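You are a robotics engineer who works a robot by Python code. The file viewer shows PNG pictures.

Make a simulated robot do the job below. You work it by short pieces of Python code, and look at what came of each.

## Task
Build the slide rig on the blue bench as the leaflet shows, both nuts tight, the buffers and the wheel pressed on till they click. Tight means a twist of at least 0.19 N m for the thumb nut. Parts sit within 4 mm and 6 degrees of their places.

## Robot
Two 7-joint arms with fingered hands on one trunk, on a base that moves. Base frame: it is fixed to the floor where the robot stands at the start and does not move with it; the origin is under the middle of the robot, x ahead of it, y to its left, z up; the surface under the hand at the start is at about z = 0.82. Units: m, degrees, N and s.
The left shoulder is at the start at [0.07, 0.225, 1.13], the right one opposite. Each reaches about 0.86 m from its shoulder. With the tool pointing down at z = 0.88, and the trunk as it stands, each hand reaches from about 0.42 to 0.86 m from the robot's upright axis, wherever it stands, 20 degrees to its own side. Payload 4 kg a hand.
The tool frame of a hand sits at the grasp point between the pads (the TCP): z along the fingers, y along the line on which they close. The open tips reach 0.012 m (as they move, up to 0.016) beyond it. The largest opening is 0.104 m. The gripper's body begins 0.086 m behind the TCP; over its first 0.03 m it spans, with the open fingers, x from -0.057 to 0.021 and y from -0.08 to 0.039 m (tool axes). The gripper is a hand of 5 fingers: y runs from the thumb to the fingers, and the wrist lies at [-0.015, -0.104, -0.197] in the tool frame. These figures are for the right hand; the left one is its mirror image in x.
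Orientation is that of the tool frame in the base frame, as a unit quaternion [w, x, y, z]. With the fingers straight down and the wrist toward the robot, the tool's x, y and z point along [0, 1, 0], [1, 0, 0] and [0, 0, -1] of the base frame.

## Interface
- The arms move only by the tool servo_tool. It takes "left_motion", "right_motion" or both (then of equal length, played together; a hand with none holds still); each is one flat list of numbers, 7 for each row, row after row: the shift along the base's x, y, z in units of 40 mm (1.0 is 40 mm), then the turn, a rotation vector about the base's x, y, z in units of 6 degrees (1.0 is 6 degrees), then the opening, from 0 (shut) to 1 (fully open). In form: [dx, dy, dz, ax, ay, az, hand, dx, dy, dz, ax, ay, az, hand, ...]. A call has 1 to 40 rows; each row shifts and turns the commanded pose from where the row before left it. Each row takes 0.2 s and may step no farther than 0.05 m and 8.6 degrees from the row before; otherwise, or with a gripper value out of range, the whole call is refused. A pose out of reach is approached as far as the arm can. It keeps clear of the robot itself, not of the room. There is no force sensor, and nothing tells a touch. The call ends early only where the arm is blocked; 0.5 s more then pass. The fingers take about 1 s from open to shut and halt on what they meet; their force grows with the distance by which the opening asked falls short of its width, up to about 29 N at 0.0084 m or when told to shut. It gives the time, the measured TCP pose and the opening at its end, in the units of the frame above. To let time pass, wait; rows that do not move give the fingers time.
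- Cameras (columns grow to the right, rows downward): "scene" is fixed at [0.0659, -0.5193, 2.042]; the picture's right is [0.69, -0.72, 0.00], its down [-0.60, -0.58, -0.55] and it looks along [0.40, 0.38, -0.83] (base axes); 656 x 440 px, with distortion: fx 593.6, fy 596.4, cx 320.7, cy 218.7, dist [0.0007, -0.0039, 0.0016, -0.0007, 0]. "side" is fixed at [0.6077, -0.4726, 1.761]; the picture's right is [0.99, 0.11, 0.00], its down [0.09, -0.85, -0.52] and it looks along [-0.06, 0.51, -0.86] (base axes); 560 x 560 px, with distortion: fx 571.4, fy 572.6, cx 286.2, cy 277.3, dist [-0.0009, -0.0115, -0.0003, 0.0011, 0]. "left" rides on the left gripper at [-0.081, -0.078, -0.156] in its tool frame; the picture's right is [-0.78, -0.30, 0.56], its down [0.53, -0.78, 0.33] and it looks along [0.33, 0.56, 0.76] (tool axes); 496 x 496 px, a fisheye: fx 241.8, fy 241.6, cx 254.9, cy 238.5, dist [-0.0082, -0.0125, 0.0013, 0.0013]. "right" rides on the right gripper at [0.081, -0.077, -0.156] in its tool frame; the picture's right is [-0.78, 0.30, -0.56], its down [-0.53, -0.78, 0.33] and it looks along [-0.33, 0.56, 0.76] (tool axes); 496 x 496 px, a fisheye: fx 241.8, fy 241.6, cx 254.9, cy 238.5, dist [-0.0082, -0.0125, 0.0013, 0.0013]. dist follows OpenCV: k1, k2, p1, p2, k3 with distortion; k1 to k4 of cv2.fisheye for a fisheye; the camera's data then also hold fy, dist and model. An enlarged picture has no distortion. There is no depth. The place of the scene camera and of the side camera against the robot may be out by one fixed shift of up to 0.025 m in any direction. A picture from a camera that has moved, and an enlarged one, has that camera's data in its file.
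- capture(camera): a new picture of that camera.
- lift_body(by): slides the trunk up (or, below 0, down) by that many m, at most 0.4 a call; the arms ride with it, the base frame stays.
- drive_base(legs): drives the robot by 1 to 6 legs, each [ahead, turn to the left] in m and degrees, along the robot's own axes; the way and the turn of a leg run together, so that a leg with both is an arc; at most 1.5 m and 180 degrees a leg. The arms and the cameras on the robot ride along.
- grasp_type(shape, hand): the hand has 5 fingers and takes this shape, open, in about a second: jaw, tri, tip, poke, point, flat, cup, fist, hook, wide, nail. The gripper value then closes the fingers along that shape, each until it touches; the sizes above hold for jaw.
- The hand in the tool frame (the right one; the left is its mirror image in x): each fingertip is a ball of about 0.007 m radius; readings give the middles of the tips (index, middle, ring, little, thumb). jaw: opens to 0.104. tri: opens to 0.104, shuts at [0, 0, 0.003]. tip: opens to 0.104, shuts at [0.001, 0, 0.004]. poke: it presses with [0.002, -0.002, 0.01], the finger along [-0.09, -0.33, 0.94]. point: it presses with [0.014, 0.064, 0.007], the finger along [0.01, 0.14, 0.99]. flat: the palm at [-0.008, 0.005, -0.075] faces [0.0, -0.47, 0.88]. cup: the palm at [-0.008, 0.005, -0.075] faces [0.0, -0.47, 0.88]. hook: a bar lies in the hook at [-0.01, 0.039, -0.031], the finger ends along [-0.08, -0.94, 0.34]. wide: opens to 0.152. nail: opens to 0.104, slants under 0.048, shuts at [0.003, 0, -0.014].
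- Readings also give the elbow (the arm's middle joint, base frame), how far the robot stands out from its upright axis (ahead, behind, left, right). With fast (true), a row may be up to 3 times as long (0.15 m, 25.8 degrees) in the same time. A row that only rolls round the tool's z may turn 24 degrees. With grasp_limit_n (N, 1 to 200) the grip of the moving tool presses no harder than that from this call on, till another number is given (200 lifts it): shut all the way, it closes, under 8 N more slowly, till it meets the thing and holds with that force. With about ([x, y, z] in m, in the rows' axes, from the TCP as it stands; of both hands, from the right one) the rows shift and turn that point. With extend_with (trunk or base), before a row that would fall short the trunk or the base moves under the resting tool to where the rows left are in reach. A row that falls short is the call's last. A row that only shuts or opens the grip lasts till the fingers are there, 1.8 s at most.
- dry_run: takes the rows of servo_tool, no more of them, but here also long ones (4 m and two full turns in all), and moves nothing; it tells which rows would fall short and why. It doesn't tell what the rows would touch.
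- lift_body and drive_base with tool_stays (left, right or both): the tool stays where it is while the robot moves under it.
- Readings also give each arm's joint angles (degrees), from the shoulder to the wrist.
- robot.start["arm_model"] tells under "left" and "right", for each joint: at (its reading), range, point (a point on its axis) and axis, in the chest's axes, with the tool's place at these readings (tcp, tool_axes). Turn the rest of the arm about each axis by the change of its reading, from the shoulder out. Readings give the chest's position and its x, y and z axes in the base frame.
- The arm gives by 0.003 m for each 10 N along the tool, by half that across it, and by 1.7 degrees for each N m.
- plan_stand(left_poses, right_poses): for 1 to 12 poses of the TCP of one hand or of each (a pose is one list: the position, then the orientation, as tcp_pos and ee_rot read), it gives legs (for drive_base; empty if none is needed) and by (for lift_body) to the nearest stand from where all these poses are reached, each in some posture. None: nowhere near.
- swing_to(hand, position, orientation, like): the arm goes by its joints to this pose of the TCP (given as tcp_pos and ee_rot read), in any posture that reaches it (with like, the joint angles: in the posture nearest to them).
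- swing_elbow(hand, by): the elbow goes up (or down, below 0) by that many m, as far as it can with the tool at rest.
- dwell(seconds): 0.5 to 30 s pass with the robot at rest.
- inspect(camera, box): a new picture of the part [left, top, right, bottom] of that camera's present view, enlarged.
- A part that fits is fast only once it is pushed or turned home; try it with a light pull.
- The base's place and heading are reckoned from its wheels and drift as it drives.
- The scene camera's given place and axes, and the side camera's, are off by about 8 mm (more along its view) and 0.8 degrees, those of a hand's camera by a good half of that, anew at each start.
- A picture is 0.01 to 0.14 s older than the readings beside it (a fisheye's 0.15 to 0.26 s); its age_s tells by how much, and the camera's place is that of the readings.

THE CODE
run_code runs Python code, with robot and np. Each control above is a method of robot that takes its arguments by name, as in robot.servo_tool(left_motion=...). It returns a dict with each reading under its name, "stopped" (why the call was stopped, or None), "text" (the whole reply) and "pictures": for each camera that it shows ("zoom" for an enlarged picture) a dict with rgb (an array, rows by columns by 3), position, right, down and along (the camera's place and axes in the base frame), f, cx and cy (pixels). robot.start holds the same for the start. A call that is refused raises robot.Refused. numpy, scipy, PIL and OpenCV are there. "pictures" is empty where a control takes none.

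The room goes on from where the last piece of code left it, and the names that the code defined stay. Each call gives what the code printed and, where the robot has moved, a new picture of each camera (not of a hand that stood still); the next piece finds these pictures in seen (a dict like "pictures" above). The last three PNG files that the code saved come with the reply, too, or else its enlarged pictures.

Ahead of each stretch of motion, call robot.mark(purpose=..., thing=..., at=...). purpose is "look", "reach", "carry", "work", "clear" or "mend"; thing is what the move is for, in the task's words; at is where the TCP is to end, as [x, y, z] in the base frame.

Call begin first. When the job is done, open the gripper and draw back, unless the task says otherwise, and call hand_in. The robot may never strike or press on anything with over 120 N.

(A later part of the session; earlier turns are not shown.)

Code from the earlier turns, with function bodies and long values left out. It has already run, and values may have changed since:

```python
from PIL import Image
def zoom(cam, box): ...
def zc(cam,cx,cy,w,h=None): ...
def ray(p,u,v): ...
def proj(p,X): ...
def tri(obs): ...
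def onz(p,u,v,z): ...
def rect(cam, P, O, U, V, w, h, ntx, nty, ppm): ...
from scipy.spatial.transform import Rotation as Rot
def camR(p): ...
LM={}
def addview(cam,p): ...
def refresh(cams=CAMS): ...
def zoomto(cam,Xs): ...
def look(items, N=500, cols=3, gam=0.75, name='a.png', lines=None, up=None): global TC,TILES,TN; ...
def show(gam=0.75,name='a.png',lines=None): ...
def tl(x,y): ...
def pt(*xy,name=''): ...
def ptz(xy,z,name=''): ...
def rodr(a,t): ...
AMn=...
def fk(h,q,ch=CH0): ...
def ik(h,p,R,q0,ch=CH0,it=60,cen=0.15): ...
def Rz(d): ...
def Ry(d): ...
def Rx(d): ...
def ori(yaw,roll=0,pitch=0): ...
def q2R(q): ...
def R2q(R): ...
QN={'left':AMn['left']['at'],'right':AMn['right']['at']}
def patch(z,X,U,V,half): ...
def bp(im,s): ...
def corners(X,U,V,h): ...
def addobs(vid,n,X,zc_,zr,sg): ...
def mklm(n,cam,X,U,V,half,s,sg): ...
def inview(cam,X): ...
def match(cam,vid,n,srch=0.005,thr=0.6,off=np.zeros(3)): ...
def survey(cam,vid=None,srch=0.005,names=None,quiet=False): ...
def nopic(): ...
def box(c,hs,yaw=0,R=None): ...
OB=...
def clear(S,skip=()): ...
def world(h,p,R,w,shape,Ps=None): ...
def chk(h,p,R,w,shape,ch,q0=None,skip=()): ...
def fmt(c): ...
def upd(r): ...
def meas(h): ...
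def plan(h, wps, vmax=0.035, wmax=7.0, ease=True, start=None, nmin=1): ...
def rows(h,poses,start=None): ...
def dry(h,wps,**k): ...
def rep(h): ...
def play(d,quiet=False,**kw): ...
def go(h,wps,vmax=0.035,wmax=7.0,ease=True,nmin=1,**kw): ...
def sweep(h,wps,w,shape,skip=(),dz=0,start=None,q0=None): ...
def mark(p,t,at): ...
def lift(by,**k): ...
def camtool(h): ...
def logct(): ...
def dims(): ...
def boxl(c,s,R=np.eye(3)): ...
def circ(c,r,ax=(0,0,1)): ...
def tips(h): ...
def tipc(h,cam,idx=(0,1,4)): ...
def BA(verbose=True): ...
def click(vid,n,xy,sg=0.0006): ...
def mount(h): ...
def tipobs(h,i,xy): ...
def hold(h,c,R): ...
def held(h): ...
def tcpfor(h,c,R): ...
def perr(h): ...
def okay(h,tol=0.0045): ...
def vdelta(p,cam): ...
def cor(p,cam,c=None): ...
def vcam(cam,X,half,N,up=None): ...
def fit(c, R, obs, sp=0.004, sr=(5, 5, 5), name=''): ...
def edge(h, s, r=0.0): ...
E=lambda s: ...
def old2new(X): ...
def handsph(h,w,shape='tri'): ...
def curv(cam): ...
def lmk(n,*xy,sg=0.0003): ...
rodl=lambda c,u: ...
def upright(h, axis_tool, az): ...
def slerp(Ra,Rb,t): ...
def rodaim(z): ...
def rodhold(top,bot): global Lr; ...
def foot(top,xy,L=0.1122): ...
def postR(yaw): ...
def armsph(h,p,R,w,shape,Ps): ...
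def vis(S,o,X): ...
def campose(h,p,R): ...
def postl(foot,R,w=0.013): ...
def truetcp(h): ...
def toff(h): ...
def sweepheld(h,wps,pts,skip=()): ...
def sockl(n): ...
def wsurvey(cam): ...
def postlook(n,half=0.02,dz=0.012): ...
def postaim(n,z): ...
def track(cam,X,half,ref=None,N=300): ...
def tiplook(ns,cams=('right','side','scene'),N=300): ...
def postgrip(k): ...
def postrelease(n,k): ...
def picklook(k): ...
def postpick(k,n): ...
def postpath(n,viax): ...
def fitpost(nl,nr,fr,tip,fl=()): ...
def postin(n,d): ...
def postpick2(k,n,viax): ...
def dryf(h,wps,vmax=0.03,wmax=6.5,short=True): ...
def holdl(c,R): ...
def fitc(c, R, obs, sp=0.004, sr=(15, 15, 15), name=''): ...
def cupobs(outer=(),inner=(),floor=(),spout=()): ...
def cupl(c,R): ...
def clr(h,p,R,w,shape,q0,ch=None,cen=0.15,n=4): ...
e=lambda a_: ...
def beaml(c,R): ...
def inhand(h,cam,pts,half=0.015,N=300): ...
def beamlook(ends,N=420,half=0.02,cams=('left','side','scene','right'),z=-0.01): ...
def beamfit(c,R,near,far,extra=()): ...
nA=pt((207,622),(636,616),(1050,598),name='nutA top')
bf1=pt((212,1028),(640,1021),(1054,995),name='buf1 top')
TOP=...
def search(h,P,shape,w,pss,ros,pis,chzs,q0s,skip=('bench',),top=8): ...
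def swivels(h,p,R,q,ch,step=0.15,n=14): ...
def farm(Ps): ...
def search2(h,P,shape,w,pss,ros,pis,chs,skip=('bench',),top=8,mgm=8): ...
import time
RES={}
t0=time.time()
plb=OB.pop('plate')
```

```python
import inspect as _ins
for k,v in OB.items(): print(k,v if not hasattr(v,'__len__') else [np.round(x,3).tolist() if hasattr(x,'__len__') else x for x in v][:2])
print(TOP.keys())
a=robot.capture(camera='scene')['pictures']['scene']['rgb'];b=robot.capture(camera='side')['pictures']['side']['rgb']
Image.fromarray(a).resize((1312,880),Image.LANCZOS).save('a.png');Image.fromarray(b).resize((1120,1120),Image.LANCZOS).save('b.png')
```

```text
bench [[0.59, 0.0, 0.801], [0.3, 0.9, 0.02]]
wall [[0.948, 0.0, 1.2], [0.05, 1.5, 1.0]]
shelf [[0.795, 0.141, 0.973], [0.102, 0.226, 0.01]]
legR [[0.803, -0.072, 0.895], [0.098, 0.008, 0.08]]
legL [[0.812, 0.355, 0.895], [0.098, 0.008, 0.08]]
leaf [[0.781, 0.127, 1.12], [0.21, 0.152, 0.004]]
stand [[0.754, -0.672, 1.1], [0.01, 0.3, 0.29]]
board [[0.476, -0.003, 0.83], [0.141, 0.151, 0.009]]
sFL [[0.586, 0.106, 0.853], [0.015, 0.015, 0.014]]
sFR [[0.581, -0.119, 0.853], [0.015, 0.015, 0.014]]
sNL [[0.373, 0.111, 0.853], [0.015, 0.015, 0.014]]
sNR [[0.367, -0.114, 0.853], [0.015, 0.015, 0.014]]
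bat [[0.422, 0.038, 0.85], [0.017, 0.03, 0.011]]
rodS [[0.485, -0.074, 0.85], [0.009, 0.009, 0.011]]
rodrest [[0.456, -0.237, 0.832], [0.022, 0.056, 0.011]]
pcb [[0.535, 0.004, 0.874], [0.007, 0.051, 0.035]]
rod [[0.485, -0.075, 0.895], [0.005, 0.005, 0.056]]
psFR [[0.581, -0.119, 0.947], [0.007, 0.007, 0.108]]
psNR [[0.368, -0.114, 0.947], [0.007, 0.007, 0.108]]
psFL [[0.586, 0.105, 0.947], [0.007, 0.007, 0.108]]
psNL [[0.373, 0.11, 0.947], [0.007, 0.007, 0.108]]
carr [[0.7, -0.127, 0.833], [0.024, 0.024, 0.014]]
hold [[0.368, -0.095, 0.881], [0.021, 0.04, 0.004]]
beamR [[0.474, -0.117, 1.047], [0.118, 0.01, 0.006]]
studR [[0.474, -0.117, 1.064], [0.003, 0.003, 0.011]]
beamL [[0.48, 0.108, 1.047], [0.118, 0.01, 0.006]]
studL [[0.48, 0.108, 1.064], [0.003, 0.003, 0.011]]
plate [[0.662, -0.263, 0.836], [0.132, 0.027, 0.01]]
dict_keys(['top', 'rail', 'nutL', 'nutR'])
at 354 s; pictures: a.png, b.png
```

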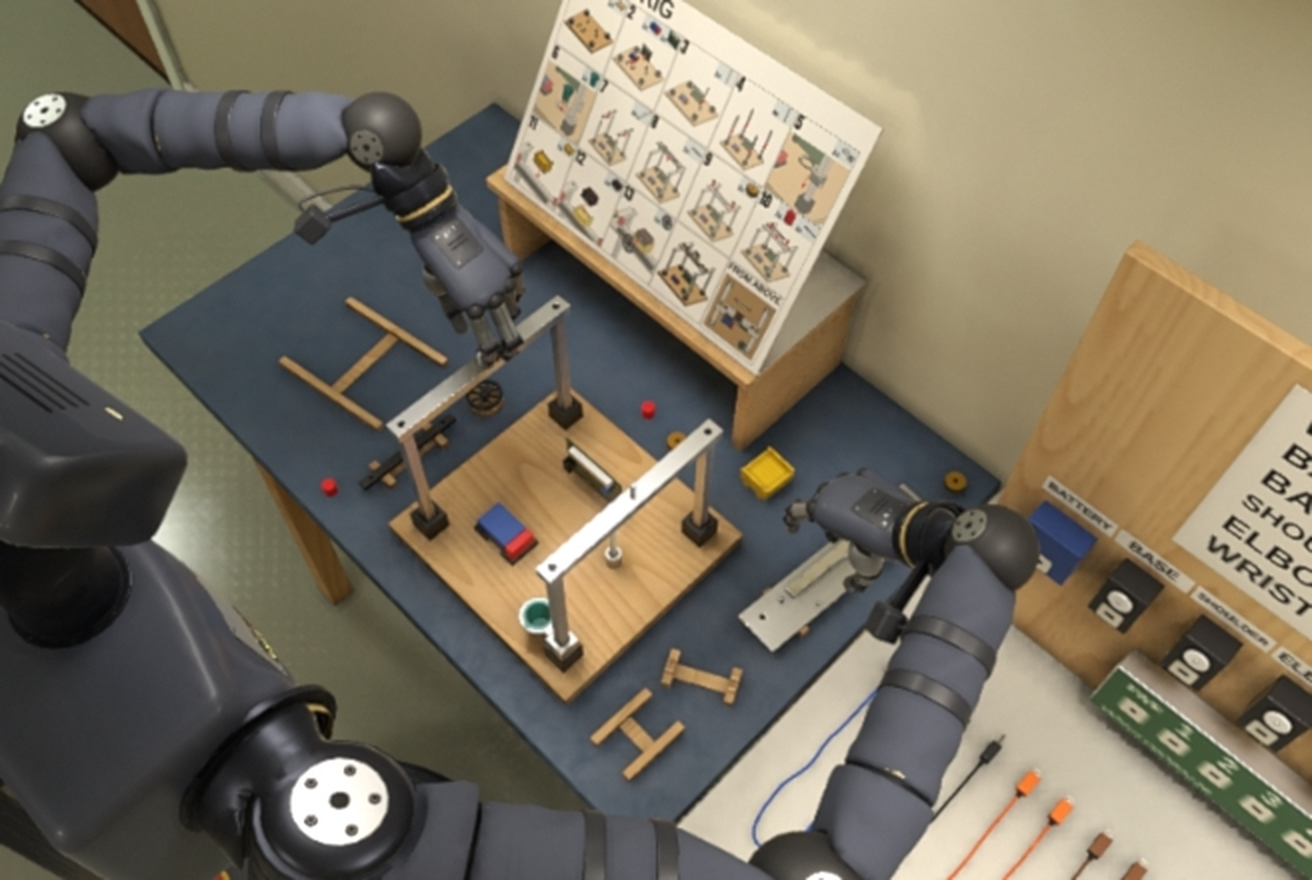

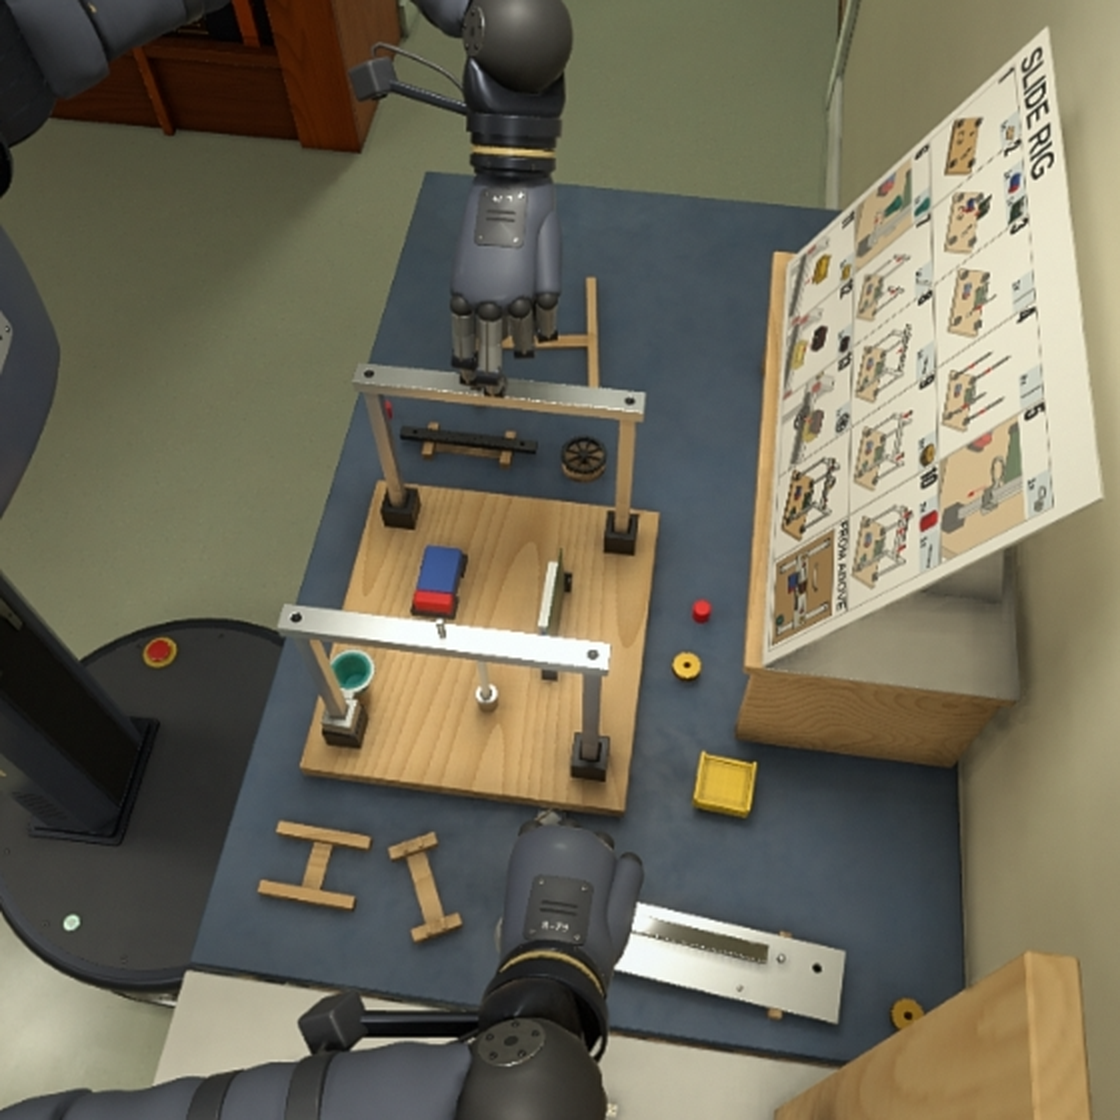

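```python
def reach(h,p,R,d,zs=(1.13,1.18,1.23,1.28,1.33,1.38,1.44)):
    o=[]
    for z in zs:
        ch=np.array([d,0,z]);sw=swivels(h,np.array(p,float),R,QN[h],ch)
        o.append(round(max([m for q,m,P in sw])) if sw else -1)
    return o
T=[('plate pick','right',(0.6625,-0.2625,0.8367),ori(83)),('plate place','right',(0.467,-0.005,1.057),ori(-1.5)),
('nutL 45','left',(0.4796,0.1076,1.07),ori(45)),('nutL 0','left',(0.4796,0.1076,1.07),ori(0)),('nutL -90','left',(0.4796,0.1076,1.07),ori(-90)),
('nutB','right',(0.847,-0.294,0.835),ori(20)),('nutB r','right',(0.847,-0.294,0.835),ori(30,-15)),('buf2','left',(0.325,0.246,0.835),ori(-60)),('rack pick','left',(0.42,0.21,0.835),ori(-90)),('rack place','left',(0.447,0,1.065),ori(0)),
('carr','right',(0.70,-0.127,0.84),ori(90)),('motor','left',(0.8066,0.3925,0.84),ori(0,0)),('motor r','left',(0.8066,0.3925,0.84),ori(0,-40))]
for n,h,p,R in T:
    print(n.ljust(12),*[f'd={d}: {reach(h,p,R,d)}' for d in(0,0.06,0.12)],sep=' | ')
```

```text
plate pick   | d=0: [35, 28, -1, -1, -1, -1, -1] | d=0.06: [46, 47, 48, 43, 29, -1, -1] | d=0.12: [50, 51, 53, 55, 56, 44, 8]
plate place  | d=0: [29, 26, 25, 25, 26, 29, 35] | d=0.06: [20, 17, 15, 15, 17, 20, 26] | d=0.12: [12, 8, 7, 7, 9, 12, 18]
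nutL 45      | d=0: [25, 26, 26, 26, 24, 25, 24] | d=0.06: [23, 19, 17, 17, 18, 19, 17] | d=0.12: [14, 10, 8, 7, 9, 9, 9]
nutL 0       | d=0: [23, 19, 17, 17, 18, 21, 26] | d=0.06: [12, 8, 6, 6, 7, 10, 16] | d=0.12: [3, -1, -1, -1, -1, 1, 7]
nutL -90     | d=0: [41, 42, 40, 40, 41, 43, 48] | d=0.06: [32, 28, 27, 26, 27, 30, 35] | d=0.12: [20, 16, 14, 14, 15, 18, 23]
nutB         | d=0: [-1, -1, -1, -1, -1, -1, -1] | d=0.06: [-1, -1, -1, -1, -1, -1, -1] | d=0.12: [54, 49, 41, 29, -1, -1, -1]
nutB r       | d=0: [-1, -1, -1, -1, -1, -1, -1] | d=0.06: [32, 23, -1, -1, -1, -1, -1] | d=0.12: [62, 57, 51, 41, 25, -1, -1]
buf2         | d=0: [6, 10, 16, 23, 31, 40, 53] | d=0.06: [-1, 2, 8, 16, 24, 34, 47] | d=0.12: [-1, -1, 3, 11, 20, 29, 42]
rack pick    | d=0: [31, 35, 40, 46, 54, 63, 63] | d=0.06: [19, 23, 28, 35, 42, 51, 64] | d=0.12: [8, 13, 18, 25, 33, 42, 55]
rack place   | d=0: [27, 24, 22, 22, 23, 26, 31] | d=0.06: [18, 15, 13, 12, 14, 17, 22] | d=0.12: [11, 7, 5, 5, 6, 10, 16]
carr         | d=0: [-1, -1, -1, -1, -1, -1, -1] | d=0.06: [45, 45, 37, 23, -1, -1, -1] | d=0.12: [50, 53, 55, 51, 46, 29, -1]
motor        | d=0: [-1, -1, -1, -1, -1, -1, -1] | d=0.06: [42, 36, 26, -1, -1, -1, -1] | d=0.12: [65, 63, 57, 49, 36, -1, -1]
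motor r      | d=0: [-1, -1, -1, -1, -1, -1, -1] | d=0.06: [-1, -1, -1, -1, -1, -1, -1] | d=0.12: [38, 28, -1, -1, -1, -1, -1]
at 354 s; pictures: none, as the robot has not moved
```

```python
import time
t0=time.time()
PA=np.array(nA)-[0,0,0.0035]
print('nutA left no plate');res=search2('left',PA,'tip',0.036,[-10,0,10,20,30,40,50],[-7,0,7],[0,6,12],[(0.08,0,1.28),(0.08,0,1.35)],skip=('bench',),top=12)
print(time.time()-t0)
```

```text
nutA left no plate
16 ('leaf', 27) (0.08, 0, 1.28) 50 -7 12 22 [  80.   -1. -121.   66.   66.  -67.  133.] [0.47 0.2  1.21]
16 ('leaf', 27) (0.08, 0, 1.35) 50 -7 12 20 [  67.   -3. -115.   52.   55.  -65.  128.] [0.45 0.19 1.21]
15 ('board', 10) (0.08, 0, 1.28) 40 0 12 22 [  74.   -1. -110.   60.   60.  -73.  114.] [0.46 0.2  1.18]
15 ('board', 10) (0.08, 0, 1.35) 40 0 12 18 [  62.   -5. -103.   46.   48.  -69.  108.] [0.44 0.18 1.19]
15 ('board', 10) (0.08, 0, 1.28) 40 -7 12 25 [  79.    2. -119.   68.   61.  -64.  125.] [0.47 0.22 1.21]
15 ('board', 10) (0.08, 0, 1.35) 40 -7 12 22 [  67.   -1. -114.   55.   52.  -61.  120.] [0.45 0.2  1.21]
14 ('board', 10) (0.08, 0, 1.28) 40 -7 6 21 [  81.   -2. -125.   69.   60.  -66.  132.] [0.47 0.2  1.22]
14 ('board', 10) (0.08, 0, 1.35) 40 -7 6 19 [  68.   -4. -120.   56.   50.  -63.  128.] [0.45 0.19 1.22]
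13 ('board', 10) (0.08, 0, 1.28) 30 7 12 19 [  73.   -4. -109.   55.   60.  -75.   99.] [0.46 0.18 1.18]
13 ('board', 10) (0.08, 0, 1.35) 30 7 12 14 [ 59.  -9. -97.  38.  44. -72.  91.] [0.43 0.16 1.18]
13 ('beamR', 26) (0.08, 0, 1.28) 50 -7 6 21 [  76.   -2. -117.   65.   57.  -74.  135.] [0.47 0.19 1.19]
13 ('beamR', 26) (0.08, 0, 1.35) 50 -7 6 18 [  63.   -5. -111.   51.   46.  -71.  130.] [0.44 0.18 1.2 ]
9.56284475326538
at 354 s; pictures: none, as the robot has not moved
```

```python
t0=time.time()
print('nutA left no plate');res=search2('left',PA,'tip',0.034,[-35,-25,-15,-5],[-7,0,7,14],[-6,0,6],[(0.09,0,1.36),(0.09,0,1.40),(0.09,0,1.44)],skip=('bench','board'),top=12)
print('nutA right no plate');res=search2('right',PA,'tip',0.034,[-15,-5,5,15,25],[-14,-7,0,7],[-6,0,6],[(0.09,0,1.36),(0.09,0,1.40),(0.09,0,1.44)],skip=('bench','board'),top=8)
print(time.time()-t0)
```

```text
nutA left no plate
15 ('studL', 4) (0.09, 0, 1.44) -15 14 -6 10 [  58.   -9. -137.   44.   23.  -42.  101.] [0.43 0.16 1.26]
15 ('legR', 3) (0.09, 0, 1.4) -25 14 0 10 [  68.   -5. -137.   57.   31.  -39.   90.] [0.46 0.18 1.26]
15 ('legR', 3) (0.09, 0, 1.44) -25 14 0 12 [  59.   -7. -135.   44.   29.  -34.   86.] [0.43 0.17 1.26]
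14 ('studL', 4) (0.09, 0, 1.4) -15 14 -6 8 [  66.   -7. -139.   57.   26.  -47.  104.] [0.45 0.17 1.26]
13 ('legR', 3) (0.09, 0, 1.36) -35 14 6 13 [  75.   -2. -134.   64.   43.  -36.   71.] [0.47 0.2  1.26]
13 ('legR', 3) (0.09, 0, 1.4) -35 14 6 22 [  64.   -1. -125.   54.   38.  -36.   63.] [0.45 0.2  1.25]
13 ('legR', 3) (0.09, 0, 1.44) -35 14 6 19 [  55.   -4. -116.   41.   35.  -32.   53.] [0.42 0.19 1.24]
12 ('psFR', 27) (0.09, 0, 1.36) -25 7 6 9 [  77.   -3. -138.   63.   49.  -33.   81.] [0.48 0.2  1.27]
12 ('psFR', 27) (0.09, 0, 1.4) -25 7 6 18 [  66.   -2. -129.   53.   45.  -33.   72.] [0.46 0.2  1.26]
12 ('psFR', 27) (0.09, 0, 1.44) -25 7 6 20 [  54.   -3. -114.   40.   39.  -32.   58.] [0.42 0.19 1.24]
12 ('beamL', 3) (0.09, 0, 1.36) -25 14 0 13 [  73.   -2. -134.   66.   32.  -43.   89.] [0.47 0.2  1.25]
11 ('beamL', 2) (0.09, 0, 1.44) -35 7 6 9 [  62.   -7. -138.   40.   55.  -19.   60.] [0.44 0.17 1.27]
nutA right no plate
14 ('shelf', 22) (0.09, 0, 1.36) 25 -14 6 14 [  75.    1. -133.   66.   42.  -42.   79.] [ 0.47 -0.22  1.26]
14 ('shelf', 22) (0.09, 0, 1.4) 25 -14 6 18 [  67.    0. -129.   57.   39.  -40.   75.] [ 0.46 -0.21  1.26]
14 ('shelf', 22) (0.09, 0, 1.44) 25 -14 6 22 [  56.   -1. -119.   45.   33.  -37.   66.] [ 0.43 -0.2   1.25]
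14 ('legR', 8) (0.09, 0, 1.36) 15 -14 0 8 [  76.   -2. -139.   68.   37.  -47.   98.] [ 0.48 -0.2   1.27]
14 ('legR', 8) (0.09, 0, 1.4) 15 -14 0 12 [  68.   -2. -135.   59.   33.  -45.   94.] [ 0.46 -0.2   1.26]
14 ('legR', 8) (0.09, 0, 1.44) 15 -14 0 15 [  59.   -4. -132.   46.   30.  -41.   90.] [ 0.43 -0.18  1.26]
10 ('legR', 18) (0.09, 0, 1.44) -15 7 6 10 [  63.   -3. -137.   47.   45.  -35.  118.] [ 0.45 -0.19  1.28]
10 ('beamL', 26) (0.09, 0, 1.36) -15 -14 6 20 [  61.   -3. -108.   50.   40.  -70.   88.] [ 0.44 -0.19  1.2 ]
17.38382124900818
at 354 s; pictures: none, as the robot has not moved
```

```python
T=[('motor pick','left',(0.8066,0.3925,0.845),ori(0,-45)),('motor pick p','left',(0.8066,0.3925,0.845),ori(0,-45,-8)),('motor place','left',(0.47,0,1.09),ori(-90,45)),('motor place30','left',(0.47,0,1.09),ori(-90,30)),('wheel place','left',(0.44,0,1.09),ori(-90,45)),
('wheel place R','right',(0.44,0,1.09),ori(90,-45)),('squeeze R','right',(0.465,0,1.09),ori(0)),('squeeze L','left',(0.465,0,1.09),ori(0)),('nutL by R','right',(0.4796,0.1076,1.07),ori(0)),('nutL by R60','right',(0.4796,0.1076,1.07),ori(70)),('nutL by R-40','right',(0.4796,0.1076,1.07),ori(-40))]
for n,h,p,R in T:
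    print(n.ljust(12),*[f'd={d}: {reach(h,p,R,d)}' for d in(0,0.08,0.11)],sep=' | ')
```

```text
motor pick   | d=0: [-1, -1, -1, -1, -1, -1, -1] | d=0.08: [-1, -1, -1, -1, -1, -1, -1] | d=0.11: [26, -1, -1, -1, -1, -1, -1]
motor pick p | d=0: [-1, -1, -1, -1, -1, -1, -1] | d=0.08: [25, -1, -1, -1, -1, -1, -1] | d=0.11: [43, 33, 7, -1, -1, -1, -1]
motor place  | d=0: [16, 13, 12, 12, 15, 18, 25] | d=0.08: [3, -1, -1, -1, 1, 6, 13] | d=0.11: [-1, -1, -1, -1, -1, 2, 9]
motor place30 | d=0: [26, 23, 21, 20, 21, 24, 29] | d=0.08: [12, 8, 6, 5, 7, 10, 16] | d=0.11: [7, 3, 1, 0, 2, 5, 11]
wheel place  | d=0: [11, 8, 7, 7, 9, 13, 20] | d=0.08: [-1, -1, -1, -1, -1, 2, 9] | d=0.11: [-1, -1, -1, -1, -1, -1, 6]
wheel place R | d=0: [11, 8, 7, 7, 9, 13, 20] | d=0.08: [-1, -1, -1, -1, -1, 2, 9] | d=0.11: [-1, -1, -1, -1, -1, -1, 6]
squeeze R    | d=0: [32, 28, 26, 25, 25, 27, 32] | d=0.08: [20, 16, 13, 12, 13, 15, 20] | d=0.11: [16, 12, 9, 8, 9, 11, 16]
squeeze L    | d=0: [32, 28, 26, 25, 25, 27, 32] | d=0.08: [20, 16, 13, 12, 13, 15, 20] | d=0.11: [16, 12, 9, 8, 9, 11, 16]
nutL by R    | d=0: [25, 25, 25, 25, 25, 25, 25] | d=0.08: [24, 23, 22, 21, 20, 21, 22] | d=0.11: [23, 21, 20, 19, 18, 18, 19]
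nutL by R60  | d=0: [38, 39, 39, 39, 39, 39, 38] | d=0.08: [36, 33, 31, 30, 32, 34, 39] | d=0.11: [31, 27, 26, 25, 26, 29, 34]
nutL by R-40 | d=0: [12, 12, 11, 11, 11, 11, 11] | d=0.08: [11, 10, 10, 9, 9, 9, 9] | d=0.11: [11, 10, 8, 8, 7, 7, 7]
at 354 s; pictures: none, as the robot has not moved
```

```python
from scipy.optimize import differential_evolution as DE
def clearv(S,skip=()):
    ks=[k for k in OB if k not in skip];C=np.array([OB[k][0] for k in ks]);H=np.array([OB[k][1] for k in ks]);Rm=np.array([OB[k][2] for k in ks])
    q=np.abs(np.einsum('oni,oij->onj',S[None,:,:3]-C[:,None],Rm))-H[:,None];d=np.linalg.norm(np.maximum(q,0),axis=2)+np.minimum(q.max(2),0)-S[None,:,3]
    return ks,d
def rank(S,skip=(),n=5):
    ks,d=clearv(S,skip);m=d.min(1);return [(round(m[i]*1000),ks[i],int(d[i].argmin())%NS) for i in m.argsort()[:n]]
NS=1000
def hpath(h,poses,w,shape,n=6):
    S0=handsph(h,w,shape);out=[]
    for (p0,Ra),(p1,Rb) in zip(poses[:-1],poses[1:]):
        rv=Rot.from_matrix(Rb@Ra.T).as_rotvec()
        for a in np.linspace(0,1,n):
            R=Rot.from_rotvec(a*rv).as_matrix()@Ra;S=S0.copy();S[:,:3]=S0[:,:3]@R.T+p0+a*(p1-p0);out.append(S)
    return np.vstack(out)
for shape in('tri','tip'):
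  NS=len(handsph('left',0.036,shape))
  for pm in(3,6,9):
    def f(x):
        R=ori(*x[:3]);S=world('left',PA-R@[0,0,0.0035],R,0.036,shape);return -clearv(S,('bench','board'))[1].min()
    r=DE(f,[(-30,60),(-20,20),(-pm,pm)],seed=1,maxiter=25,popsize=15,polish=False);R=ori(*r.x)
    print(shape,pm,r.x.round(1),rank(world('left',PA-R@[0,0,0.0035],R,0.036,shape),('bench',)))
```

```text
tri 3 [ 21.7 -20.    2.8] [(8, 'board', 13), (26, 'beamR', 29), (26, 'psFR', 29), (27, 'beamL', 28), (28, 'pcb', 26)]
tri 6 [ 45.7 -12.2   6. ] [(14, 'board', 13), (32, 'beamR', 29), (34, 'shelf', 18), (34, 'psFR', 29), (41, 'pcb', 25)]
tri 9 [ 49.8 -15.6   8.9] [(13, 'board', 11), (37, 'pcb', 25), (37, 'shelf', 18), (38, 'beamR', 29), (41, 'leaf', 29)]
tip 3 [ 44.8 -12.2   3. ] [(13, 'board', 11), (25, 'beamR', 26), (25, 'psFR', 27), (36, 'shelf', 16), (37, 'pcb', 24)]
tip 6 [-13.9   0.6  -5.8] [(5, 'board', 11), (27, 'legR', 3), (28, 'psFR', 27), (28, 'beamL', 26), (29, 'shelf', 21)]
tip 9 [ 49.8 -15.6   8.9] [(13, 'board', 9), (37, 'pcb', 23), (37, 'shelf', 16), (38, 'beamR', 27), (41, 'leaf', 27)]
at 354 s; pictures: none, as the robot has not moved
```

```python
RA=ori(46,-12,6);pA=PA-RA@[0,0,0.0035];NS=1000
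for z in(1.33,1.38,1.42):
    print('chest',z);ch=np.array([0.10,0,z])
    for q,mg,Ps in sorted(swivels('left',pA,RA,QN['left'],ch,step=0.25),key=lambda a:a[0][2]):
        print('  ',q.round(0),round(mg),Ps[3].round(2),rank(farm(Ps),n=2), 'plate',round(1000*min(((np.linalg.norm(np.maximum(np.abs((farm(Ps)[:,:3]-c)@R)-hs,0),axis=1)-farm(Ps)[:,3]).min() for c,hs,R in TOP.values()))))
```

```text
chest 1.33
   [  82.  -10. -142.   68.   64.  -55.  153.] 5 [0.49 0.16 1.27] [(33, 'beamR', 0), (37, 'psFR', 0)] plate 10
   [  78.   -5. -134.   68.   57.  -61.  149.] 13 [0.49 0.18 1.25] [(33, 'beamR', 0), (33, 'beamL', 4)] plate 8
   [  73.   -2. -125.   68.   50.  -66.  145.] 21 [0.48 0.2  1.22] [(21, 'beamL', 4), (22, 'studL', 5)] plate 6
   [  68.    1. -116.   68.   43.  -70.  140.] 24 [0.47 0.21 1.2 ] [(7, 'studL', 5), (10, 'beamL', 4)] plate 0
   [  63.    3. -107.   68.   36.  -74.  135.] 26 [0.46 0.23 1.17] [(-7, 'studL', 5), (-1, 'beamL', 4)] plate -14
   [ 57.   5. -98.  68.  28. -77. 130.] 28 [0.45 0.23 1.15] [(-21, 'studL', 5), (-10, 'beamL', 4)] plate -28
   [ 52.   5. -88.  68.  21. -80. 124.] 28 [0.43 0.23 1.13] [(-35, 'studL', 5), (-21, 'beamL', 5)] plate -42
   [ 46.   4. -79.  68.  14. -82. 119.] 27 [0.41 0.23 1.1 ] [(-41, 'studL', 5), (-32, 'beamL', 5)] plate -48
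   [ 41.   3. -70.  68.   6. -83. 113.] 26 [0.39 0.22 1.08] [(-41, 'beamL', 5), (-37, 'studL', 5)] plate -47
   [ 36.   1. -62.  68.  -2. -83. 107.] 24 [0.37 0.21 1.07] [(-48, 'beamL', 6), (-27, 'studL', 5)] plate -49
   [ 31.  -2. -53.  68.  -9. -82. 101.] 21 [0.35 0.19 1.05] [(-54, 'beamL', 6), (-18, 'psNL', 8)] plate -39
   [ 27.  -6. -44.  68. -17. -81.  95.] 17 [0.33 0.18 1.04] [(-52, 'beamL', 7), (-36, 'psNL', 8)] plate -35
   [ 23. -11. -36.  68. -25. -79.  89.] 12 [0.31 0.15 1.04] [(-49, 'beamL', 8), (-44, 'psNL', 8)] plate -30
   [ 20. -16. -28.  68. -32. -76.  83.] 7 [0.29 0.13 1.04] [(-35, 'beamL', 8), (-29, 'psNL', 8)] plate -30
chest 1.38
   [  71.   -9. -137.   57.   56.  -56.  148.] 10 [0.47 0.16 1.26] [(33, 'beamR', 0), (37, 'psFR', 0)] plate 6
   [  67.   -5. -127.   57.   48.  -61.  144.] 18 [0.47 0.18 1.24] [(28, 'studL', 5), (31, 'beamL', 4)] plate 4
   [  62.   -2. -118.   57.   41.  -64.  139.] 21 [0.46 0.19 1.22] [(15, 'studL', 5), (21, 'beamL', 4)] plate 0
   [  58.   -0. -108.   57.   33.  -68.  135.] 23 [0.45 0.2  1.2 ] [(2, 'studL', 5), (12, 'beamL', 4)] plate -7
   [ 53.   1. -99.  57.  26. -70. 130.] 24 [0.43 0.21 1.18] [(-10, 'studL', 5), (4, 'beamL', 4)] plate -15
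   [ 48.   1. -89.  57.  18. -72. 125.] 24 [0.42 0.21 1.16] [(-21, 'studL', 5), (-4, 'beamL', 5)] plate -25
   [ 43.   1. -80.  57.  10. -74. 119.] 24 [0.4  0.21 1.14] [(-27, 'studL', 5), (-12, 'beamL', 5)] plate -33
   [ 38.  -1. -70.  57.   3. -74. 114.] 22 [0.38 0.2  1.13] [(-25, 'studL', 5), (-18, 'beamL', 5)] plate -42
   [ 34.  -3. -61.  57.  -5. -74. 108.] 20 [0.36 0.19 1.11] [(-22, 'beamL', 6), (-17, 'studL', 5)] plate -47
   [ 30.  -5. -52.  57. -13. -73. 103.] 18 [0.34 0.18 1.1 ] [(-27, 'beamL', 6), (-13, 'psNL', 8)] plate -47
   [ 26.  -9. -43.  57. -21. -72.  97.] 14 [0.32 0.16 1.09] [(-27, 'beamL', 7), (-25, 'psNL', 7)] plate -46
   [ 23. -13. -33.  57. -29. -69.  92.] 10 [0.31 0.14 1.09] [(-26, 'beamL', 7), (-26, 'psNL', 7)] plate -47
   [ 20. -17. -24.  57. -36. -66.  87.] 6 [0.29 0.12 1.09] [(-18, 'beamL', 8), (-16, 'psNL', 8)] plate -47
chest 1.42
   [  64.  -12. -141.   46.   58.  -51.  145.] 6 [0.45 0.14 1.27] [(33, 'beamR', 0), (37, 'psFR', 0)] plate 3
   [  61.   -9. -131.   46.   50.  -55.  142.] 14 [0.45 0.16 1.25] [(33, 'beamR', 0), (35, 'studL', 5)] plate 1
   [  58.   -7. -121.   46.   42.  -58.  138.] 16 [0.44 0.17 1.24] [(25, 'studL', 5), (33, 'beamR', 0)] plate -1
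   [  54.   -5. -111.   46.   34.  -61.  134.] 18 [0.43 0.18 1.22] [(16, 'studL', 5), (26, 'beamL', 4)] plate -5
   [  50.   -4. -102.   46.   26.  -63.  130.] 19 [0.42 0.18 1.21] [(7, 'studL', 5), (20, 'beamL', 4)] plate -11
   [ 46.  -3. -92.  46.  18. -64. 125.] 20 [0.4  0.19 1.19] [(0, 'studL', 5), (15, 'beamL', 4)] plate -17
   [ 42.  -4. -82.  46.   9. -65. 121.] 19 [0.39 0.18 1.18] [(-5, 'studL', 5), (9, 'beamL', 5)] plate -23
   [ 38.  -5. -72.  46.   1. -66. 116.] 18 [0.37 0.18 1.16] [(-6, 'studL', 5), (5, 'beamL', 5)] plate -28
   [ 34.  -6. -62.  46.  -7. -66. 111.] 17 [0.36 0.17 1.15] [(-3, 'studL', 5), (2, 'beamL', 5)] plate -33
   [ 30.  -8. -52.  46. -15. -65. 106.] 15 [0.34 0.16 1.15] [(2, 'beamL', 6), (3, 'studL', 5)] plate -36
   [ 27. -11. -42.  46. -23. -63. 102.] 12 [0.33 0.15 1.14] [(2, 'beamL', 6), (8, 'psNL', 7)] plate -40
   [ 25. -15. -33.  46. -31. -61.  97.] 8 [0.32 0.13 1.14] [(6, 'beamL', 6), (7, 'psNL', 7)] plate -44
   [ 23. -18. -23.  46. -39. -59.  93.] 5 [0.31 0.11 1.14] [(12, 'beamL', 7), (13, 'psNL', 7)] plate -45
at 354 s; pictures: none, as the robot has not moved
```

```python
def natural(h,p,R,ch,q0=None):
    return ik(h,p,R,QN[h] if q0 is None else q0,ch,it=45,cen=0.5)
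def optg(h,P,shape,w,bounds,d,skip=('bench','board'),seed=1,it=14):
    def f(x):
        R=ori(*x[:3]);p=P-R@[0,0,0.0035];c=clearv(world(h,p,R,w,shape),skip)[1].min()
        if c<0.005: return 0.1-c
        q,err,mg,Ps=natural(h,p,R,np.array([d,0,x[3]]))
        if err>1e-3: return 0.1+err
        return -min(c,clearv(farm(Ps),skip)[1].min(),mg*0.002)
    r=DE(f,bounds,seed=seed,maxiter=it,popsize=10,polish=False);x=r.x;R=ori(*x[:3]);p=P-R@[0,0,0.0035];q,err,mg,Ps=natural(h,p,R,np.array([d,0,x[3]]))
    print(h,d,x.round(2),q.round(0),round(mg),Ps[3].round(2),rank(world(h,p,R,w,shape),('bench',),4),rank(farm(Ps),n=2));return x
t0=time.time()
for d in(0.10,0.14):
    optg('left',PA,'tri',0.036,[(-35,60),(-20,20),(-7,7),(1.3,1.444)],d)
    optg('right',PA,'tri',0.036,[(-60,35),(-20,20),(-7,7),(1.3,1.444)],d)
print(time.time()-t0)
```

```text
left 0.1 [25.39  1.05  6.41  1.44] [ 42. -11. -77.  31.  10. -58.  91.] 12 [0.39 0.15 1.2 ] [(11, 'board', 12), (22, 'shelf', 18), (24, 'psFR', 29), (25, 'beamR', 28)] [(23, 'studL', 5), (27, 'beamR', 0)]
right 0.1 [-57.56  14.6    0.52   1.44] [ 33. -10. -63.  35. -15. -66. 128.] 13 [ 0.35 -0.15  1.18] [(14, 'board', 13), (19, 'beamL', 28), (21, 'legR', 2), (26, 'psFL', 28)] [(17, 'studR', 5), (20, 'beamR', 5)]
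left 0.14 [  2.29 -19.28  -5.31   1.3 ] [ 24.  17. -58.  93.  -2. -57.  75.] 40 [0.35 0.31 1.01] [(4, 'board', 13), (9, 'beamL', 28), (14, 'psFL', 27), (20, 'pcb', 26)] [(-12, 'beamL', 2), (3, 'studL', 2)]
right 0.14 [-29.95  -8.88   6.81   1.43] [ 39.  -6. -75.  43.   7. -73.  92.] 17 [ 0.42 -0.17  1.18] [(11, 'beamL', 28), (12, 'board', 12), (13, 'shelf', 29), (14, 'psFL', 28)] [(11, 'studR', 6), (13, 'beamL', 0)]
23.16404891014099
at 354 s; pictures: none, as the robot has not moved
```

```python
D=0.11;CHA=np.array([D,0,1.435])
for ps,ro,pi in[(25,1,6),(30,-2,6),(35,-4,6),(35,0,6),(40,-6,6),(30,3,6),(35,-3,8)]:
    R=ori(ps,ro,pi);p=PA-R@[0,0,0.0035];sw=sorted(swivels('left',p,R,QN['left'],CHA,step=0.3),key=lambda a:a[0][2])
    print((ps,ro,pi),rank(world('left',p,R,0.036,'tri'),('bench',),4),[(round(q[2]),round(m),rank(farm(Ps),n=1)[0][0]) for q,m,Ps in sw],round(sw[0][0][3]))
```

```text
(25, 1, 6) [(11, 'board', 12), (22, 'shelf', 18), (22, 'psFR', 29), (25, 'beamR', 28)] [(-142, 5, 27), (-130, 11, 27), (-118, 14, 27), (-106, 15, 27), (-93, 16, 20), (-81, 16, 15), (-69, 15, 12), (-57, 13, 12), (-45, 10, 17), (-33, 7, 24), (-21, 3, 27)] 38
(30, -2, 6) [(12, 'board', 12), (23, 'shelf', 18), (27, 'psFR', 29), (28, 'beamR', 28)] [(-140, 7, 30), (-128, 12, 30), (-116, 15, 30), (-104, 16, 24), (-92, 17, 16), (-80, 16, 10), (-68, 15, 8), (-56, 13, 9), (-44, 10, 14), (-32, 7, 22), (-20, 3, 30)] 39
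(35, -4, 6) [(13, 'board', 12), (25, 'shelf', 18), (27, 'beamR', 28), (30, 'psFR', 28)] [(-139, 8, 29), (-127, 13, 29), (-115, 15, 29), (-103, 16, 23), (-91, 17, 15), (-79, 16, 10), (-67, 15, 8), (-55, 13, 10), (-43, 10, 15), (-31, 7, 24)] 40
(35, 0, 6) [(13, 'board', 12), (15, 'beamR', 28), (18, 'psFR', 28), (22, 'shelf', 18)] [(-132, 8, 17), (-120, 10, 17), (-108, 12, 17), (-96, 13, 17), (-84, 13, 17), (-72, 12, 17), (-60, 10, 17), (-48, 8, 17), (-36, 6, 17)] 33
(40, -6, 6) [(14, 'board', 12), (25, 'beamR', 28), (27, 'shelf', 18), (28, 'psFR', 28)] [(-138, 9, 27), (-127, 12, 27), (-115, 15, 27), (-103, 16, 22), (-91, 17, 14), (-78, 16, 10), (-66, 15, 8), (-55, 13, 11), (-43, 10, 17), (-31, 6, 24)] 40
(30, 3, 6) [(12, 'board', 12), (12, 'beamR', 28), (15, 'psFR', 28), (21, 'shelf', 18)] [(-134, 7, 14), (-122, 9, 14), (-110, 10, 14), (-98, 11, 14), (-86, 11, 14), (-74, 11, 14), (-62, 10, 14), (-50, 8, 14), (-38, 5, 14)] 30
(35, -3, 8) [(13, 'board', 12), (23, 'shelf', 18), (28, 'beamR', 28), (31, 'psFR', 28)] [(-140, 7, 30), (-128, 12, 30), (-116, 14, 30), (-104, 16, 27), (-92, 16, 19), (-79, 16, 13), (-67, 15, 11), (-55, 13, 12), (-43, 10, 16), (-31, 7, 23)] 38
at 354 s; pictures: none, as the robot has not moved
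```

```python
from scipy.optimize import minimize
def optpath(h,g,zs,w,shape,skip=('bench','board'),lam=0.002,want=0.03,x0=None,ch=None):
    # g=(x,y,z,yaw,roll,pitch) final; zs: heights of via points, from low to high
    g=np.array(g,float);sc=np.array([0.01,0.01,5,5,5])
    def poses(x):
        x=x.reshape(-1,5)*sc;return [(g[:3],ori(*g[3:]))]+[(np.array([g[0]+a[0],g[1]+a[1],z]),ori(*(g[3:]+a[2:]))) for a,z in zip(x,zs)]
    def f(x):
        d=clearv(hpath(h,poses(x),w,shape,7),skip)[1];X=np.vstack([np.zeros(5),x.reshape(-1,5)])
        return (np.maximum(want-d,0)**4).sum()/0.01**4*0.02+lam*(np.diff(X,axis=0)**2).sum()*10
    r=minimize(f,np.zeros(5*len(zs)) if x0 is None else x0,method='L-BFGS-B',options=dict(maxiter=60))
    X=r.x.reshape(-1,5)*sc;global NS;NS=len(handsph(h,w,shape));P=poses(r.x)
    for i,(a,z) in enumerate(zip(X,zs)): print(P[i+1][0].round(4),(g[3:]+a[2:]).round(1),rank(hpath(h,P[i:i+2],w,shape,12),('bench',),4))
    NS=1000;return P
gA=(30,-1,6);RA=ori(*gA);pA=PA-RA@[0,0,0.0035]
t0=time.time();PATHA=optpath('left',[*pA,*gA],[0.85,0.90,0.97,1.08],0.04,'tri');print(time.time()-t0)
```

```text
[ 0.6348 -0.0105  0.85  ] [40.3 -3.8 10.7] [(2, 'board', 12), (23, 'shelf', 18), (25, 'beamR', 28), (28, 'psFR', 28)]
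[ 0.6188 -0.0088  0.9   ] [45.5 -5.9 11.8] [(7, 'board', 12), (22, 'shelf', 17), (24, 'beamR', 29), (28, 'psFR', 29)]
[ 0.6155 -0.0096  0.97  ] [46.  -6.2 11.1] [(24, 'shelf', 3), (27, 'beamL', 23), (32, 'psFL', 23), (32, 'beamR', 29)]
[ 0.6155 -0.0096  1.08  ] [46.  -6.2 11.1] [(27, 'beamL', 23), (31, 'shelf', 2), (32, 'psFL', 23), (40, 'leaf', 2)]
7.413384199142456
at 354 s; pictures: none, as the robot has not moved
```

```python
OB['buf1']=box([0.6678,0.0432,0.8295],[0.008,0.008,0.0085])
gA=(38,-5,7);RA=ori(*gA);pA=PA-RA@[0,0,0.0035];pA1=pA+[0,0,0.016]
OB['nutA']=box([nA[0],nA[1],0.828],[0.009,0.009,0.007])
PATHA=optpath('left',[*pA1,*gA],[0.875,0.91,0.97,1.08],0.042,'tri',skip=('bench','board','nutA'))
del OB['nutA']
for p,R in [(pA,RA)]+PATHA:
    sw=sorted(swivels('left',p,R,QN['left'],CHA,step=0.3),key=lambda a:a[0][2])
    print(p.round(3),[(round(q[2]),round(m),rank(farm(Ps),n=1)[0][0]) for q,m,Ps in sw],natural('left',p,R,CHA)[0].round(0))
```

```text
[ 0.6269 -0.0165  0.875 ] [ 46.3 -13.5  13. ] [(11, 'nutA', 4), (15, 'shelf', 18), (16, 'board', 12), (20, 'buf1', 5)]
[ 0.6211 -0.0168  0.91  ] [ 47.3 -14.2  12.3] [(25, 'nutA', 4), (25, 'beamR', 29), (26, 'board', 4), (27, 'shelf', 3)]
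[ 0.6192 -0.0172  0.97  ] [ 47.6 -14.3  12. ] [(26, 'shelf', 3), (28, 'beamL', 23), (31, 'psFL', 23), (38, 'leaf', 3)]
[ 0.6192 -0.0172  1.08  ] [ 47.6 -14.3  12. ] [(28, 'beamL', 23), (29, 'shelf', 2), (31, 'psFL', 23), (39, 'leaf', 2)]
[ 0.658 -0.015  0.835] [(-139, 8, 30), (-127, 13, 30), (-115, 15, 30), (-103, 16, 23), (-91, 17, 15), (-79, 16, 10), (-66, 15, 8), (-54, 13, 10), (-43, 10, 15), (-31, 7, 23)] [ 38.  -7. -71.  39.   4. -64. 104.]
[ 0.658 -0.015  0.851] [(-136, 11, 30), (-125, 15, 30), (-113, 17, 30), (-101, 19, 29), (-89, 19, 19), (-77, 19, 12), (-65, 17, 8), (-54, 15, 10), (-42, 11, 16), (-31, 7, 25)] [ 38.  -5. -69.  45.   3. -68. 103.]
[ 0.627 -0.017  0.875] [(-137, 10, 57), (-126, 21, 48), (-115, 27, 37), (-103, 29, 25), (-92, 30, 13), (-81, 29, 3), (-69, 28, -3), (-58, 25, -3), (-47, 20, 4), (-37, 15, 8), (-26, 9, 12)] [ 27.   1. -58.  66.  -3. -73. 106.]
[ 0.621 -0.017  0.91 ] [(-135, 12, 69), (-124, 21, 69), (-113, 27, 57), (-102, 31, 46), (-91, 32, 35), (-80, 32, 24), (-70, 30, 16), (-59, 27, 14), (-49, 22, 18), (-39, 17, 18), (-29, 11, 21), (-19, 4, 33)] [ 26.   3. -57.  75.  -4. -80. 106.]
[ 0.619 -0.017  0.97 ] [(-144, 3, 106), (-134, 12, 106), (-124, 18, 106), (-114, 25, 105), (-103, 32, 94), (-93, 32, 82), (-83, 28, 69), (-72, 26, 58), (-63, 25, 50), (-53, 25, 47), (-44, 21, 40), (-35, 14, 36), (-26, 7, 43)] [ 31.   6. -60.  85.   2. -90. 108.]
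[ 0.619 -0.017  1.08 ] [(-142, 5, 194), (-134, 13, 194), (-125, 17, 194), (-116, 22, 194), (-106, 27, 194), (-96, 24, 183), (-87, 19, 167), (-77, 14, 147), (-68, 11, 127), (-59, 9, 109), (-51, 8, 95), (-44, 8, 71), (-37, 10, 53), (-30, 7, 57)] [ 65.  15. -89.  98.  38. -95. 133.]
at 354 s; pictures: none, as the robot has not moved
```

```python
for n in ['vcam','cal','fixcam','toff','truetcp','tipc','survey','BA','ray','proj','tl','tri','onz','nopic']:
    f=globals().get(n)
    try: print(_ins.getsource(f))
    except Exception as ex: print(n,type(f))
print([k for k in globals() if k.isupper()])
print(LM)
```

```text
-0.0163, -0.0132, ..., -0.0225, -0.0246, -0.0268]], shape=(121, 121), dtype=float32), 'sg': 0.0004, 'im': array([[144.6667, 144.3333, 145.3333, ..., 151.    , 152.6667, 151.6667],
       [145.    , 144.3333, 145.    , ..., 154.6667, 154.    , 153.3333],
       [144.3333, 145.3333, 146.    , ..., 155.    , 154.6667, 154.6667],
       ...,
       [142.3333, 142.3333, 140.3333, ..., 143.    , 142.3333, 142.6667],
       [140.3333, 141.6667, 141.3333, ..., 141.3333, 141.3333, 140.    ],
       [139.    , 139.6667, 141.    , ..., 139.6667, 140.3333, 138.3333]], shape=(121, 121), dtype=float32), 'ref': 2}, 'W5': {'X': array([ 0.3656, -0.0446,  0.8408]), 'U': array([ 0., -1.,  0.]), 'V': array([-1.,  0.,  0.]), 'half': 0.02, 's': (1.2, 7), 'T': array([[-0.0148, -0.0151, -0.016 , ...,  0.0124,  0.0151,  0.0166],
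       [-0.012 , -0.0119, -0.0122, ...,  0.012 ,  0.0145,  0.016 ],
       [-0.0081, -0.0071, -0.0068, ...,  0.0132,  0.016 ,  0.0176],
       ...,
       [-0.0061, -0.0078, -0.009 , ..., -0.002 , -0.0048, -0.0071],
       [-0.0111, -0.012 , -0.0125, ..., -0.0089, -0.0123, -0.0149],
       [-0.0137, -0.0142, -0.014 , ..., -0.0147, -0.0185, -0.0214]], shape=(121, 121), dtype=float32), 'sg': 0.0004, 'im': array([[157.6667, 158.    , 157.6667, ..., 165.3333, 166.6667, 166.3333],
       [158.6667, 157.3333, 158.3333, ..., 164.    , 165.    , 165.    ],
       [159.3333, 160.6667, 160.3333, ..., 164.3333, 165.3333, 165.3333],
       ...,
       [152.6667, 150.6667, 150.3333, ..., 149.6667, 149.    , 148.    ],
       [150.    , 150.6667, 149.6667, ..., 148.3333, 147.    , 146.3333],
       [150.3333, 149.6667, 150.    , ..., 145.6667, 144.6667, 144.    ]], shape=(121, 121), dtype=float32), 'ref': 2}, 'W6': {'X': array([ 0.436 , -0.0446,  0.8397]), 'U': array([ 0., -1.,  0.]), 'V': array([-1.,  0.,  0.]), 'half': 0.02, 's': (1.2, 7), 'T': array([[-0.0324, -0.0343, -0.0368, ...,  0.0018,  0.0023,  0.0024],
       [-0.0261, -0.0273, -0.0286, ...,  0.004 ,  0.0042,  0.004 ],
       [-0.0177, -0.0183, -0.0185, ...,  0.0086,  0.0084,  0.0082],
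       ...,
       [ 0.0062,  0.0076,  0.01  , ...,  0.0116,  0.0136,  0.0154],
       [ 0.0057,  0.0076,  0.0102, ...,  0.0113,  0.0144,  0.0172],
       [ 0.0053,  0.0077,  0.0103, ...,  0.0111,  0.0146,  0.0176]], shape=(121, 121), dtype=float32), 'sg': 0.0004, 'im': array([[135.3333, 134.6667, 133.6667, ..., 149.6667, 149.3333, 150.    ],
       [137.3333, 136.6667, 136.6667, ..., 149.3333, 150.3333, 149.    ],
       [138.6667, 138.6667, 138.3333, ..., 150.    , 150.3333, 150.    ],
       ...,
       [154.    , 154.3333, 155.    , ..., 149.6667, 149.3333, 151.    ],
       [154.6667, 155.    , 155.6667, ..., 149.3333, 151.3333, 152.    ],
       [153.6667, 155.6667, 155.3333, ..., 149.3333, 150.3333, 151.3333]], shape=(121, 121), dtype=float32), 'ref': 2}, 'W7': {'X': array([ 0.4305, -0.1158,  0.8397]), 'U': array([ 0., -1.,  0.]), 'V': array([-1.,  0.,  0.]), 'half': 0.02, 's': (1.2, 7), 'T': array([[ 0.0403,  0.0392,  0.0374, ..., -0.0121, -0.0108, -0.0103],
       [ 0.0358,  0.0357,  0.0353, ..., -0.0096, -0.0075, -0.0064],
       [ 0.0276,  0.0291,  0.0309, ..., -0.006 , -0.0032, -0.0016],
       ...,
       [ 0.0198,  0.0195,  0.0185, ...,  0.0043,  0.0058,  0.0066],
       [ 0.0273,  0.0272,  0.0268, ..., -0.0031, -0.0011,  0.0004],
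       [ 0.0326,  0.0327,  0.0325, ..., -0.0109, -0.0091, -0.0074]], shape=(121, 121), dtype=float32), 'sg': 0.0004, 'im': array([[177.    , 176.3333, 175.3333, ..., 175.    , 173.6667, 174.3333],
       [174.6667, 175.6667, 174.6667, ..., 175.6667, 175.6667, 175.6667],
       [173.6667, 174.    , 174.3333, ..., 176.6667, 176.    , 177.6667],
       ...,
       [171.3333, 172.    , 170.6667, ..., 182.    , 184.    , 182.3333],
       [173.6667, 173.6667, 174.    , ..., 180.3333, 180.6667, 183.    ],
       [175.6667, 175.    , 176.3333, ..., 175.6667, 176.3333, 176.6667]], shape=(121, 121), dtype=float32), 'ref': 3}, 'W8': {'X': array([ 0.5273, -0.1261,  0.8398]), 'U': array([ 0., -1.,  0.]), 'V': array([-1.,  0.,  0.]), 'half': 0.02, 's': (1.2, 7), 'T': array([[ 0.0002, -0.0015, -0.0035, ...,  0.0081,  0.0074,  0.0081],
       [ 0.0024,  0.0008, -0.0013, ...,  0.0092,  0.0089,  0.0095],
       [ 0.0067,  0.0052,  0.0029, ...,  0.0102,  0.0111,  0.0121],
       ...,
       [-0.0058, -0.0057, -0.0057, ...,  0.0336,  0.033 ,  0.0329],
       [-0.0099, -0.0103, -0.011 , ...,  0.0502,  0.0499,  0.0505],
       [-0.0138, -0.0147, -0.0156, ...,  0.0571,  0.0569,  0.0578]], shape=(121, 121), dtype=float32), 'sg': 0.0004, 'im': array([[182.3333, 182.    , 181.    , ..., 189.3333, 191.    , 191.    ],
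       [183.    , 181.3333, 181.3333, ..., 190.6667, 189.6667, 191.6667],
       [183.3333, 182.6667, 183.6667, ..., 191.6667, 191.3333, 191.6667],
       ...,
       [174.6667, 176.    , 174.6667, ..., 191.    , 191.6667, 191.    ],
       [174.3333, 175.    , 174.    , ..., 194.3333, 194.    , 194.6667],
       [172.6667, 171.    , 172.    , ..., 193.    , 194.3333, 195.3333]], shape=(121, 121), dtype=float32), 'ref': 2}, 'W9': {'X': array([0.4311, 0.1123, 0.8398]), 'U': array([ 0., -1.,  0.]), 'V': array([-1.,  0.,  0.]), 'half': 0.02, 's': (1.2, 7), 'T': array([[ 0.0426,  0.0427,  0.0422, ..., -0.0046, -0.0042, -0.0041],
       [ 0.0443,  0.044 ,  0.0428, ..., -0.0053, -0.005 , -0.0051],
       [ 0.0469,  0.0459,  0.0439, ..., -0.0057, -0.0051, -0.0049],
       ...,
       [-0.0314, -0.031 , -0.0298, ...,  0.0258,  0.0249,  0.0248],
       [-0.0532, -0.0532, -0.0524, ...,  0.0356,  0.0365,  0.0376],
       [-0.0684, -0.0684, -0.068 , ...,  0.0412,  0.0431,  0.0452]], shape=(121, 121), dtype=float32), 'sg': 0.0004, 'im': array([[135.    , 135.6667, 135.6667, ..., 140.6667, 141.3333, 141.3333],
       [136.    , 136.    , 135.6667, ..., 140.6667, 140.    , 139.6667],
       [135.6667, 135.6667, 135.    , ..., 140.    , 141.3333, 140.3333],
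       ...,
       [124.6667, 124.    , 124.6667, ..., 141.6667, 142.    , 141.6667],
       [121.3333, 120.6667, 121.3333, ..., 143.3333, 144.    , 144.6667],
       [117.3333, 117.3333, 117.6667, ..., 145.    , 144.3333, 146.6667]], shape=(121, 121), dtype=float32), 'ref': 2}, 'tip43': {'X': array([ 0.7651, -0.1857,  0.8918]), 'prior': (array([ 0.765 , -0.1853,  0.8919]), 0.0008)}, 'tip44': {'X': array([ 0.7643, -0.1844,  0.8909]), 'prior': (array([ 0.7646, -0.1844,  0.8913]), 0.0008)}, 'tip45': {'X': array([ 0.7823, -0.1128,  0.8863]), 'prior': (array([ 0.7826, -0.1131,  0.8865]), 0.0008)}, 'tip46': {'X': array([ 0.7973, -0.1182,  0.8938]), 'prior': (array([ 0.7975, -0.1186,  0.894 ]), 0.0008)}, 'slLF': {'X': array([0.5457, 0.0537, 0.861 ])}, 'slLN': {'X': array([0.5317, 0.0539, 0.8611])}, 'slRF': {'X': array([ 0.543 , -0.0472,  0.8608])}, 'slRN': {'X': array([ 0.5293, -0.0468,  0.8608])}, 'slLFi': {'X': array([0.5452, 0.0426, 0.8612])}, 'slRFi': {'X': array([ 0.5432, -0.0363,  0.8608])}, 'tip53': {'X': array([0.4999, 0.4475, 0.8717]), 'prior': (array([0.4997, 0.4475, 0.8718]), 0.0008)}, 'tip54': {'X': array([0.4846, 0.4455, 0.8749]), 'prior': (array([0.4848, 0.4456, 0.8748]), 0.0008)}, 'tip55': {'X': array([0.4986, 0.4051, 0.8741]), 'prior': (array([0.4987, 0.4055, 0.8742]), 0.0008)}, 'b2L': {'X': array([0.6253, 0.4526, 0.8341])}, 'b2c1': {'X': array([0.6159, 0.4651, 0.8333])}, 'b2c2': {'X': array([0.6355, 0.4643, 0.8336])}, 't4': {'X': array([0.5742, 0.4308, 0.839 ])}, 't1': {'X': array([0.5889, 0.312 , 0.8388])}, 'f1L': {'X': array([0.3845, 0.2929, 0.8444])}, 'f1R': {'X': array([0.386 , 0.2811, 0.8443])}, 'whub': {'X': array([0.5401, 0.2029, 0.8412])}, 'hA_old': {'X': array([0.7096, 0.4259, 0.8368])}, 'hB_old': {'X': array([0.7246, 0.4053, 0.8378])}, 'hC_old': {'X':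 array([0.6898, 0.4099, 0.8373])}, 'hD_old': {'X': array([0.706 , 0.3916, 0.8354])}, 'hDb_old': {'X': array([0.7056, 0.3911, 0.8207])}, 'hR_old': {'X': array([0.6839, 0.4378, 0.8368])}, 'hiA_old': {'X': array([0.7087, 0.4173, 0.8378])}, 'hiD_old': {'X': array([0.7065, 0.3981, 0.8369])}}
at 354 s; pictures: none, as the robot has not moved
```

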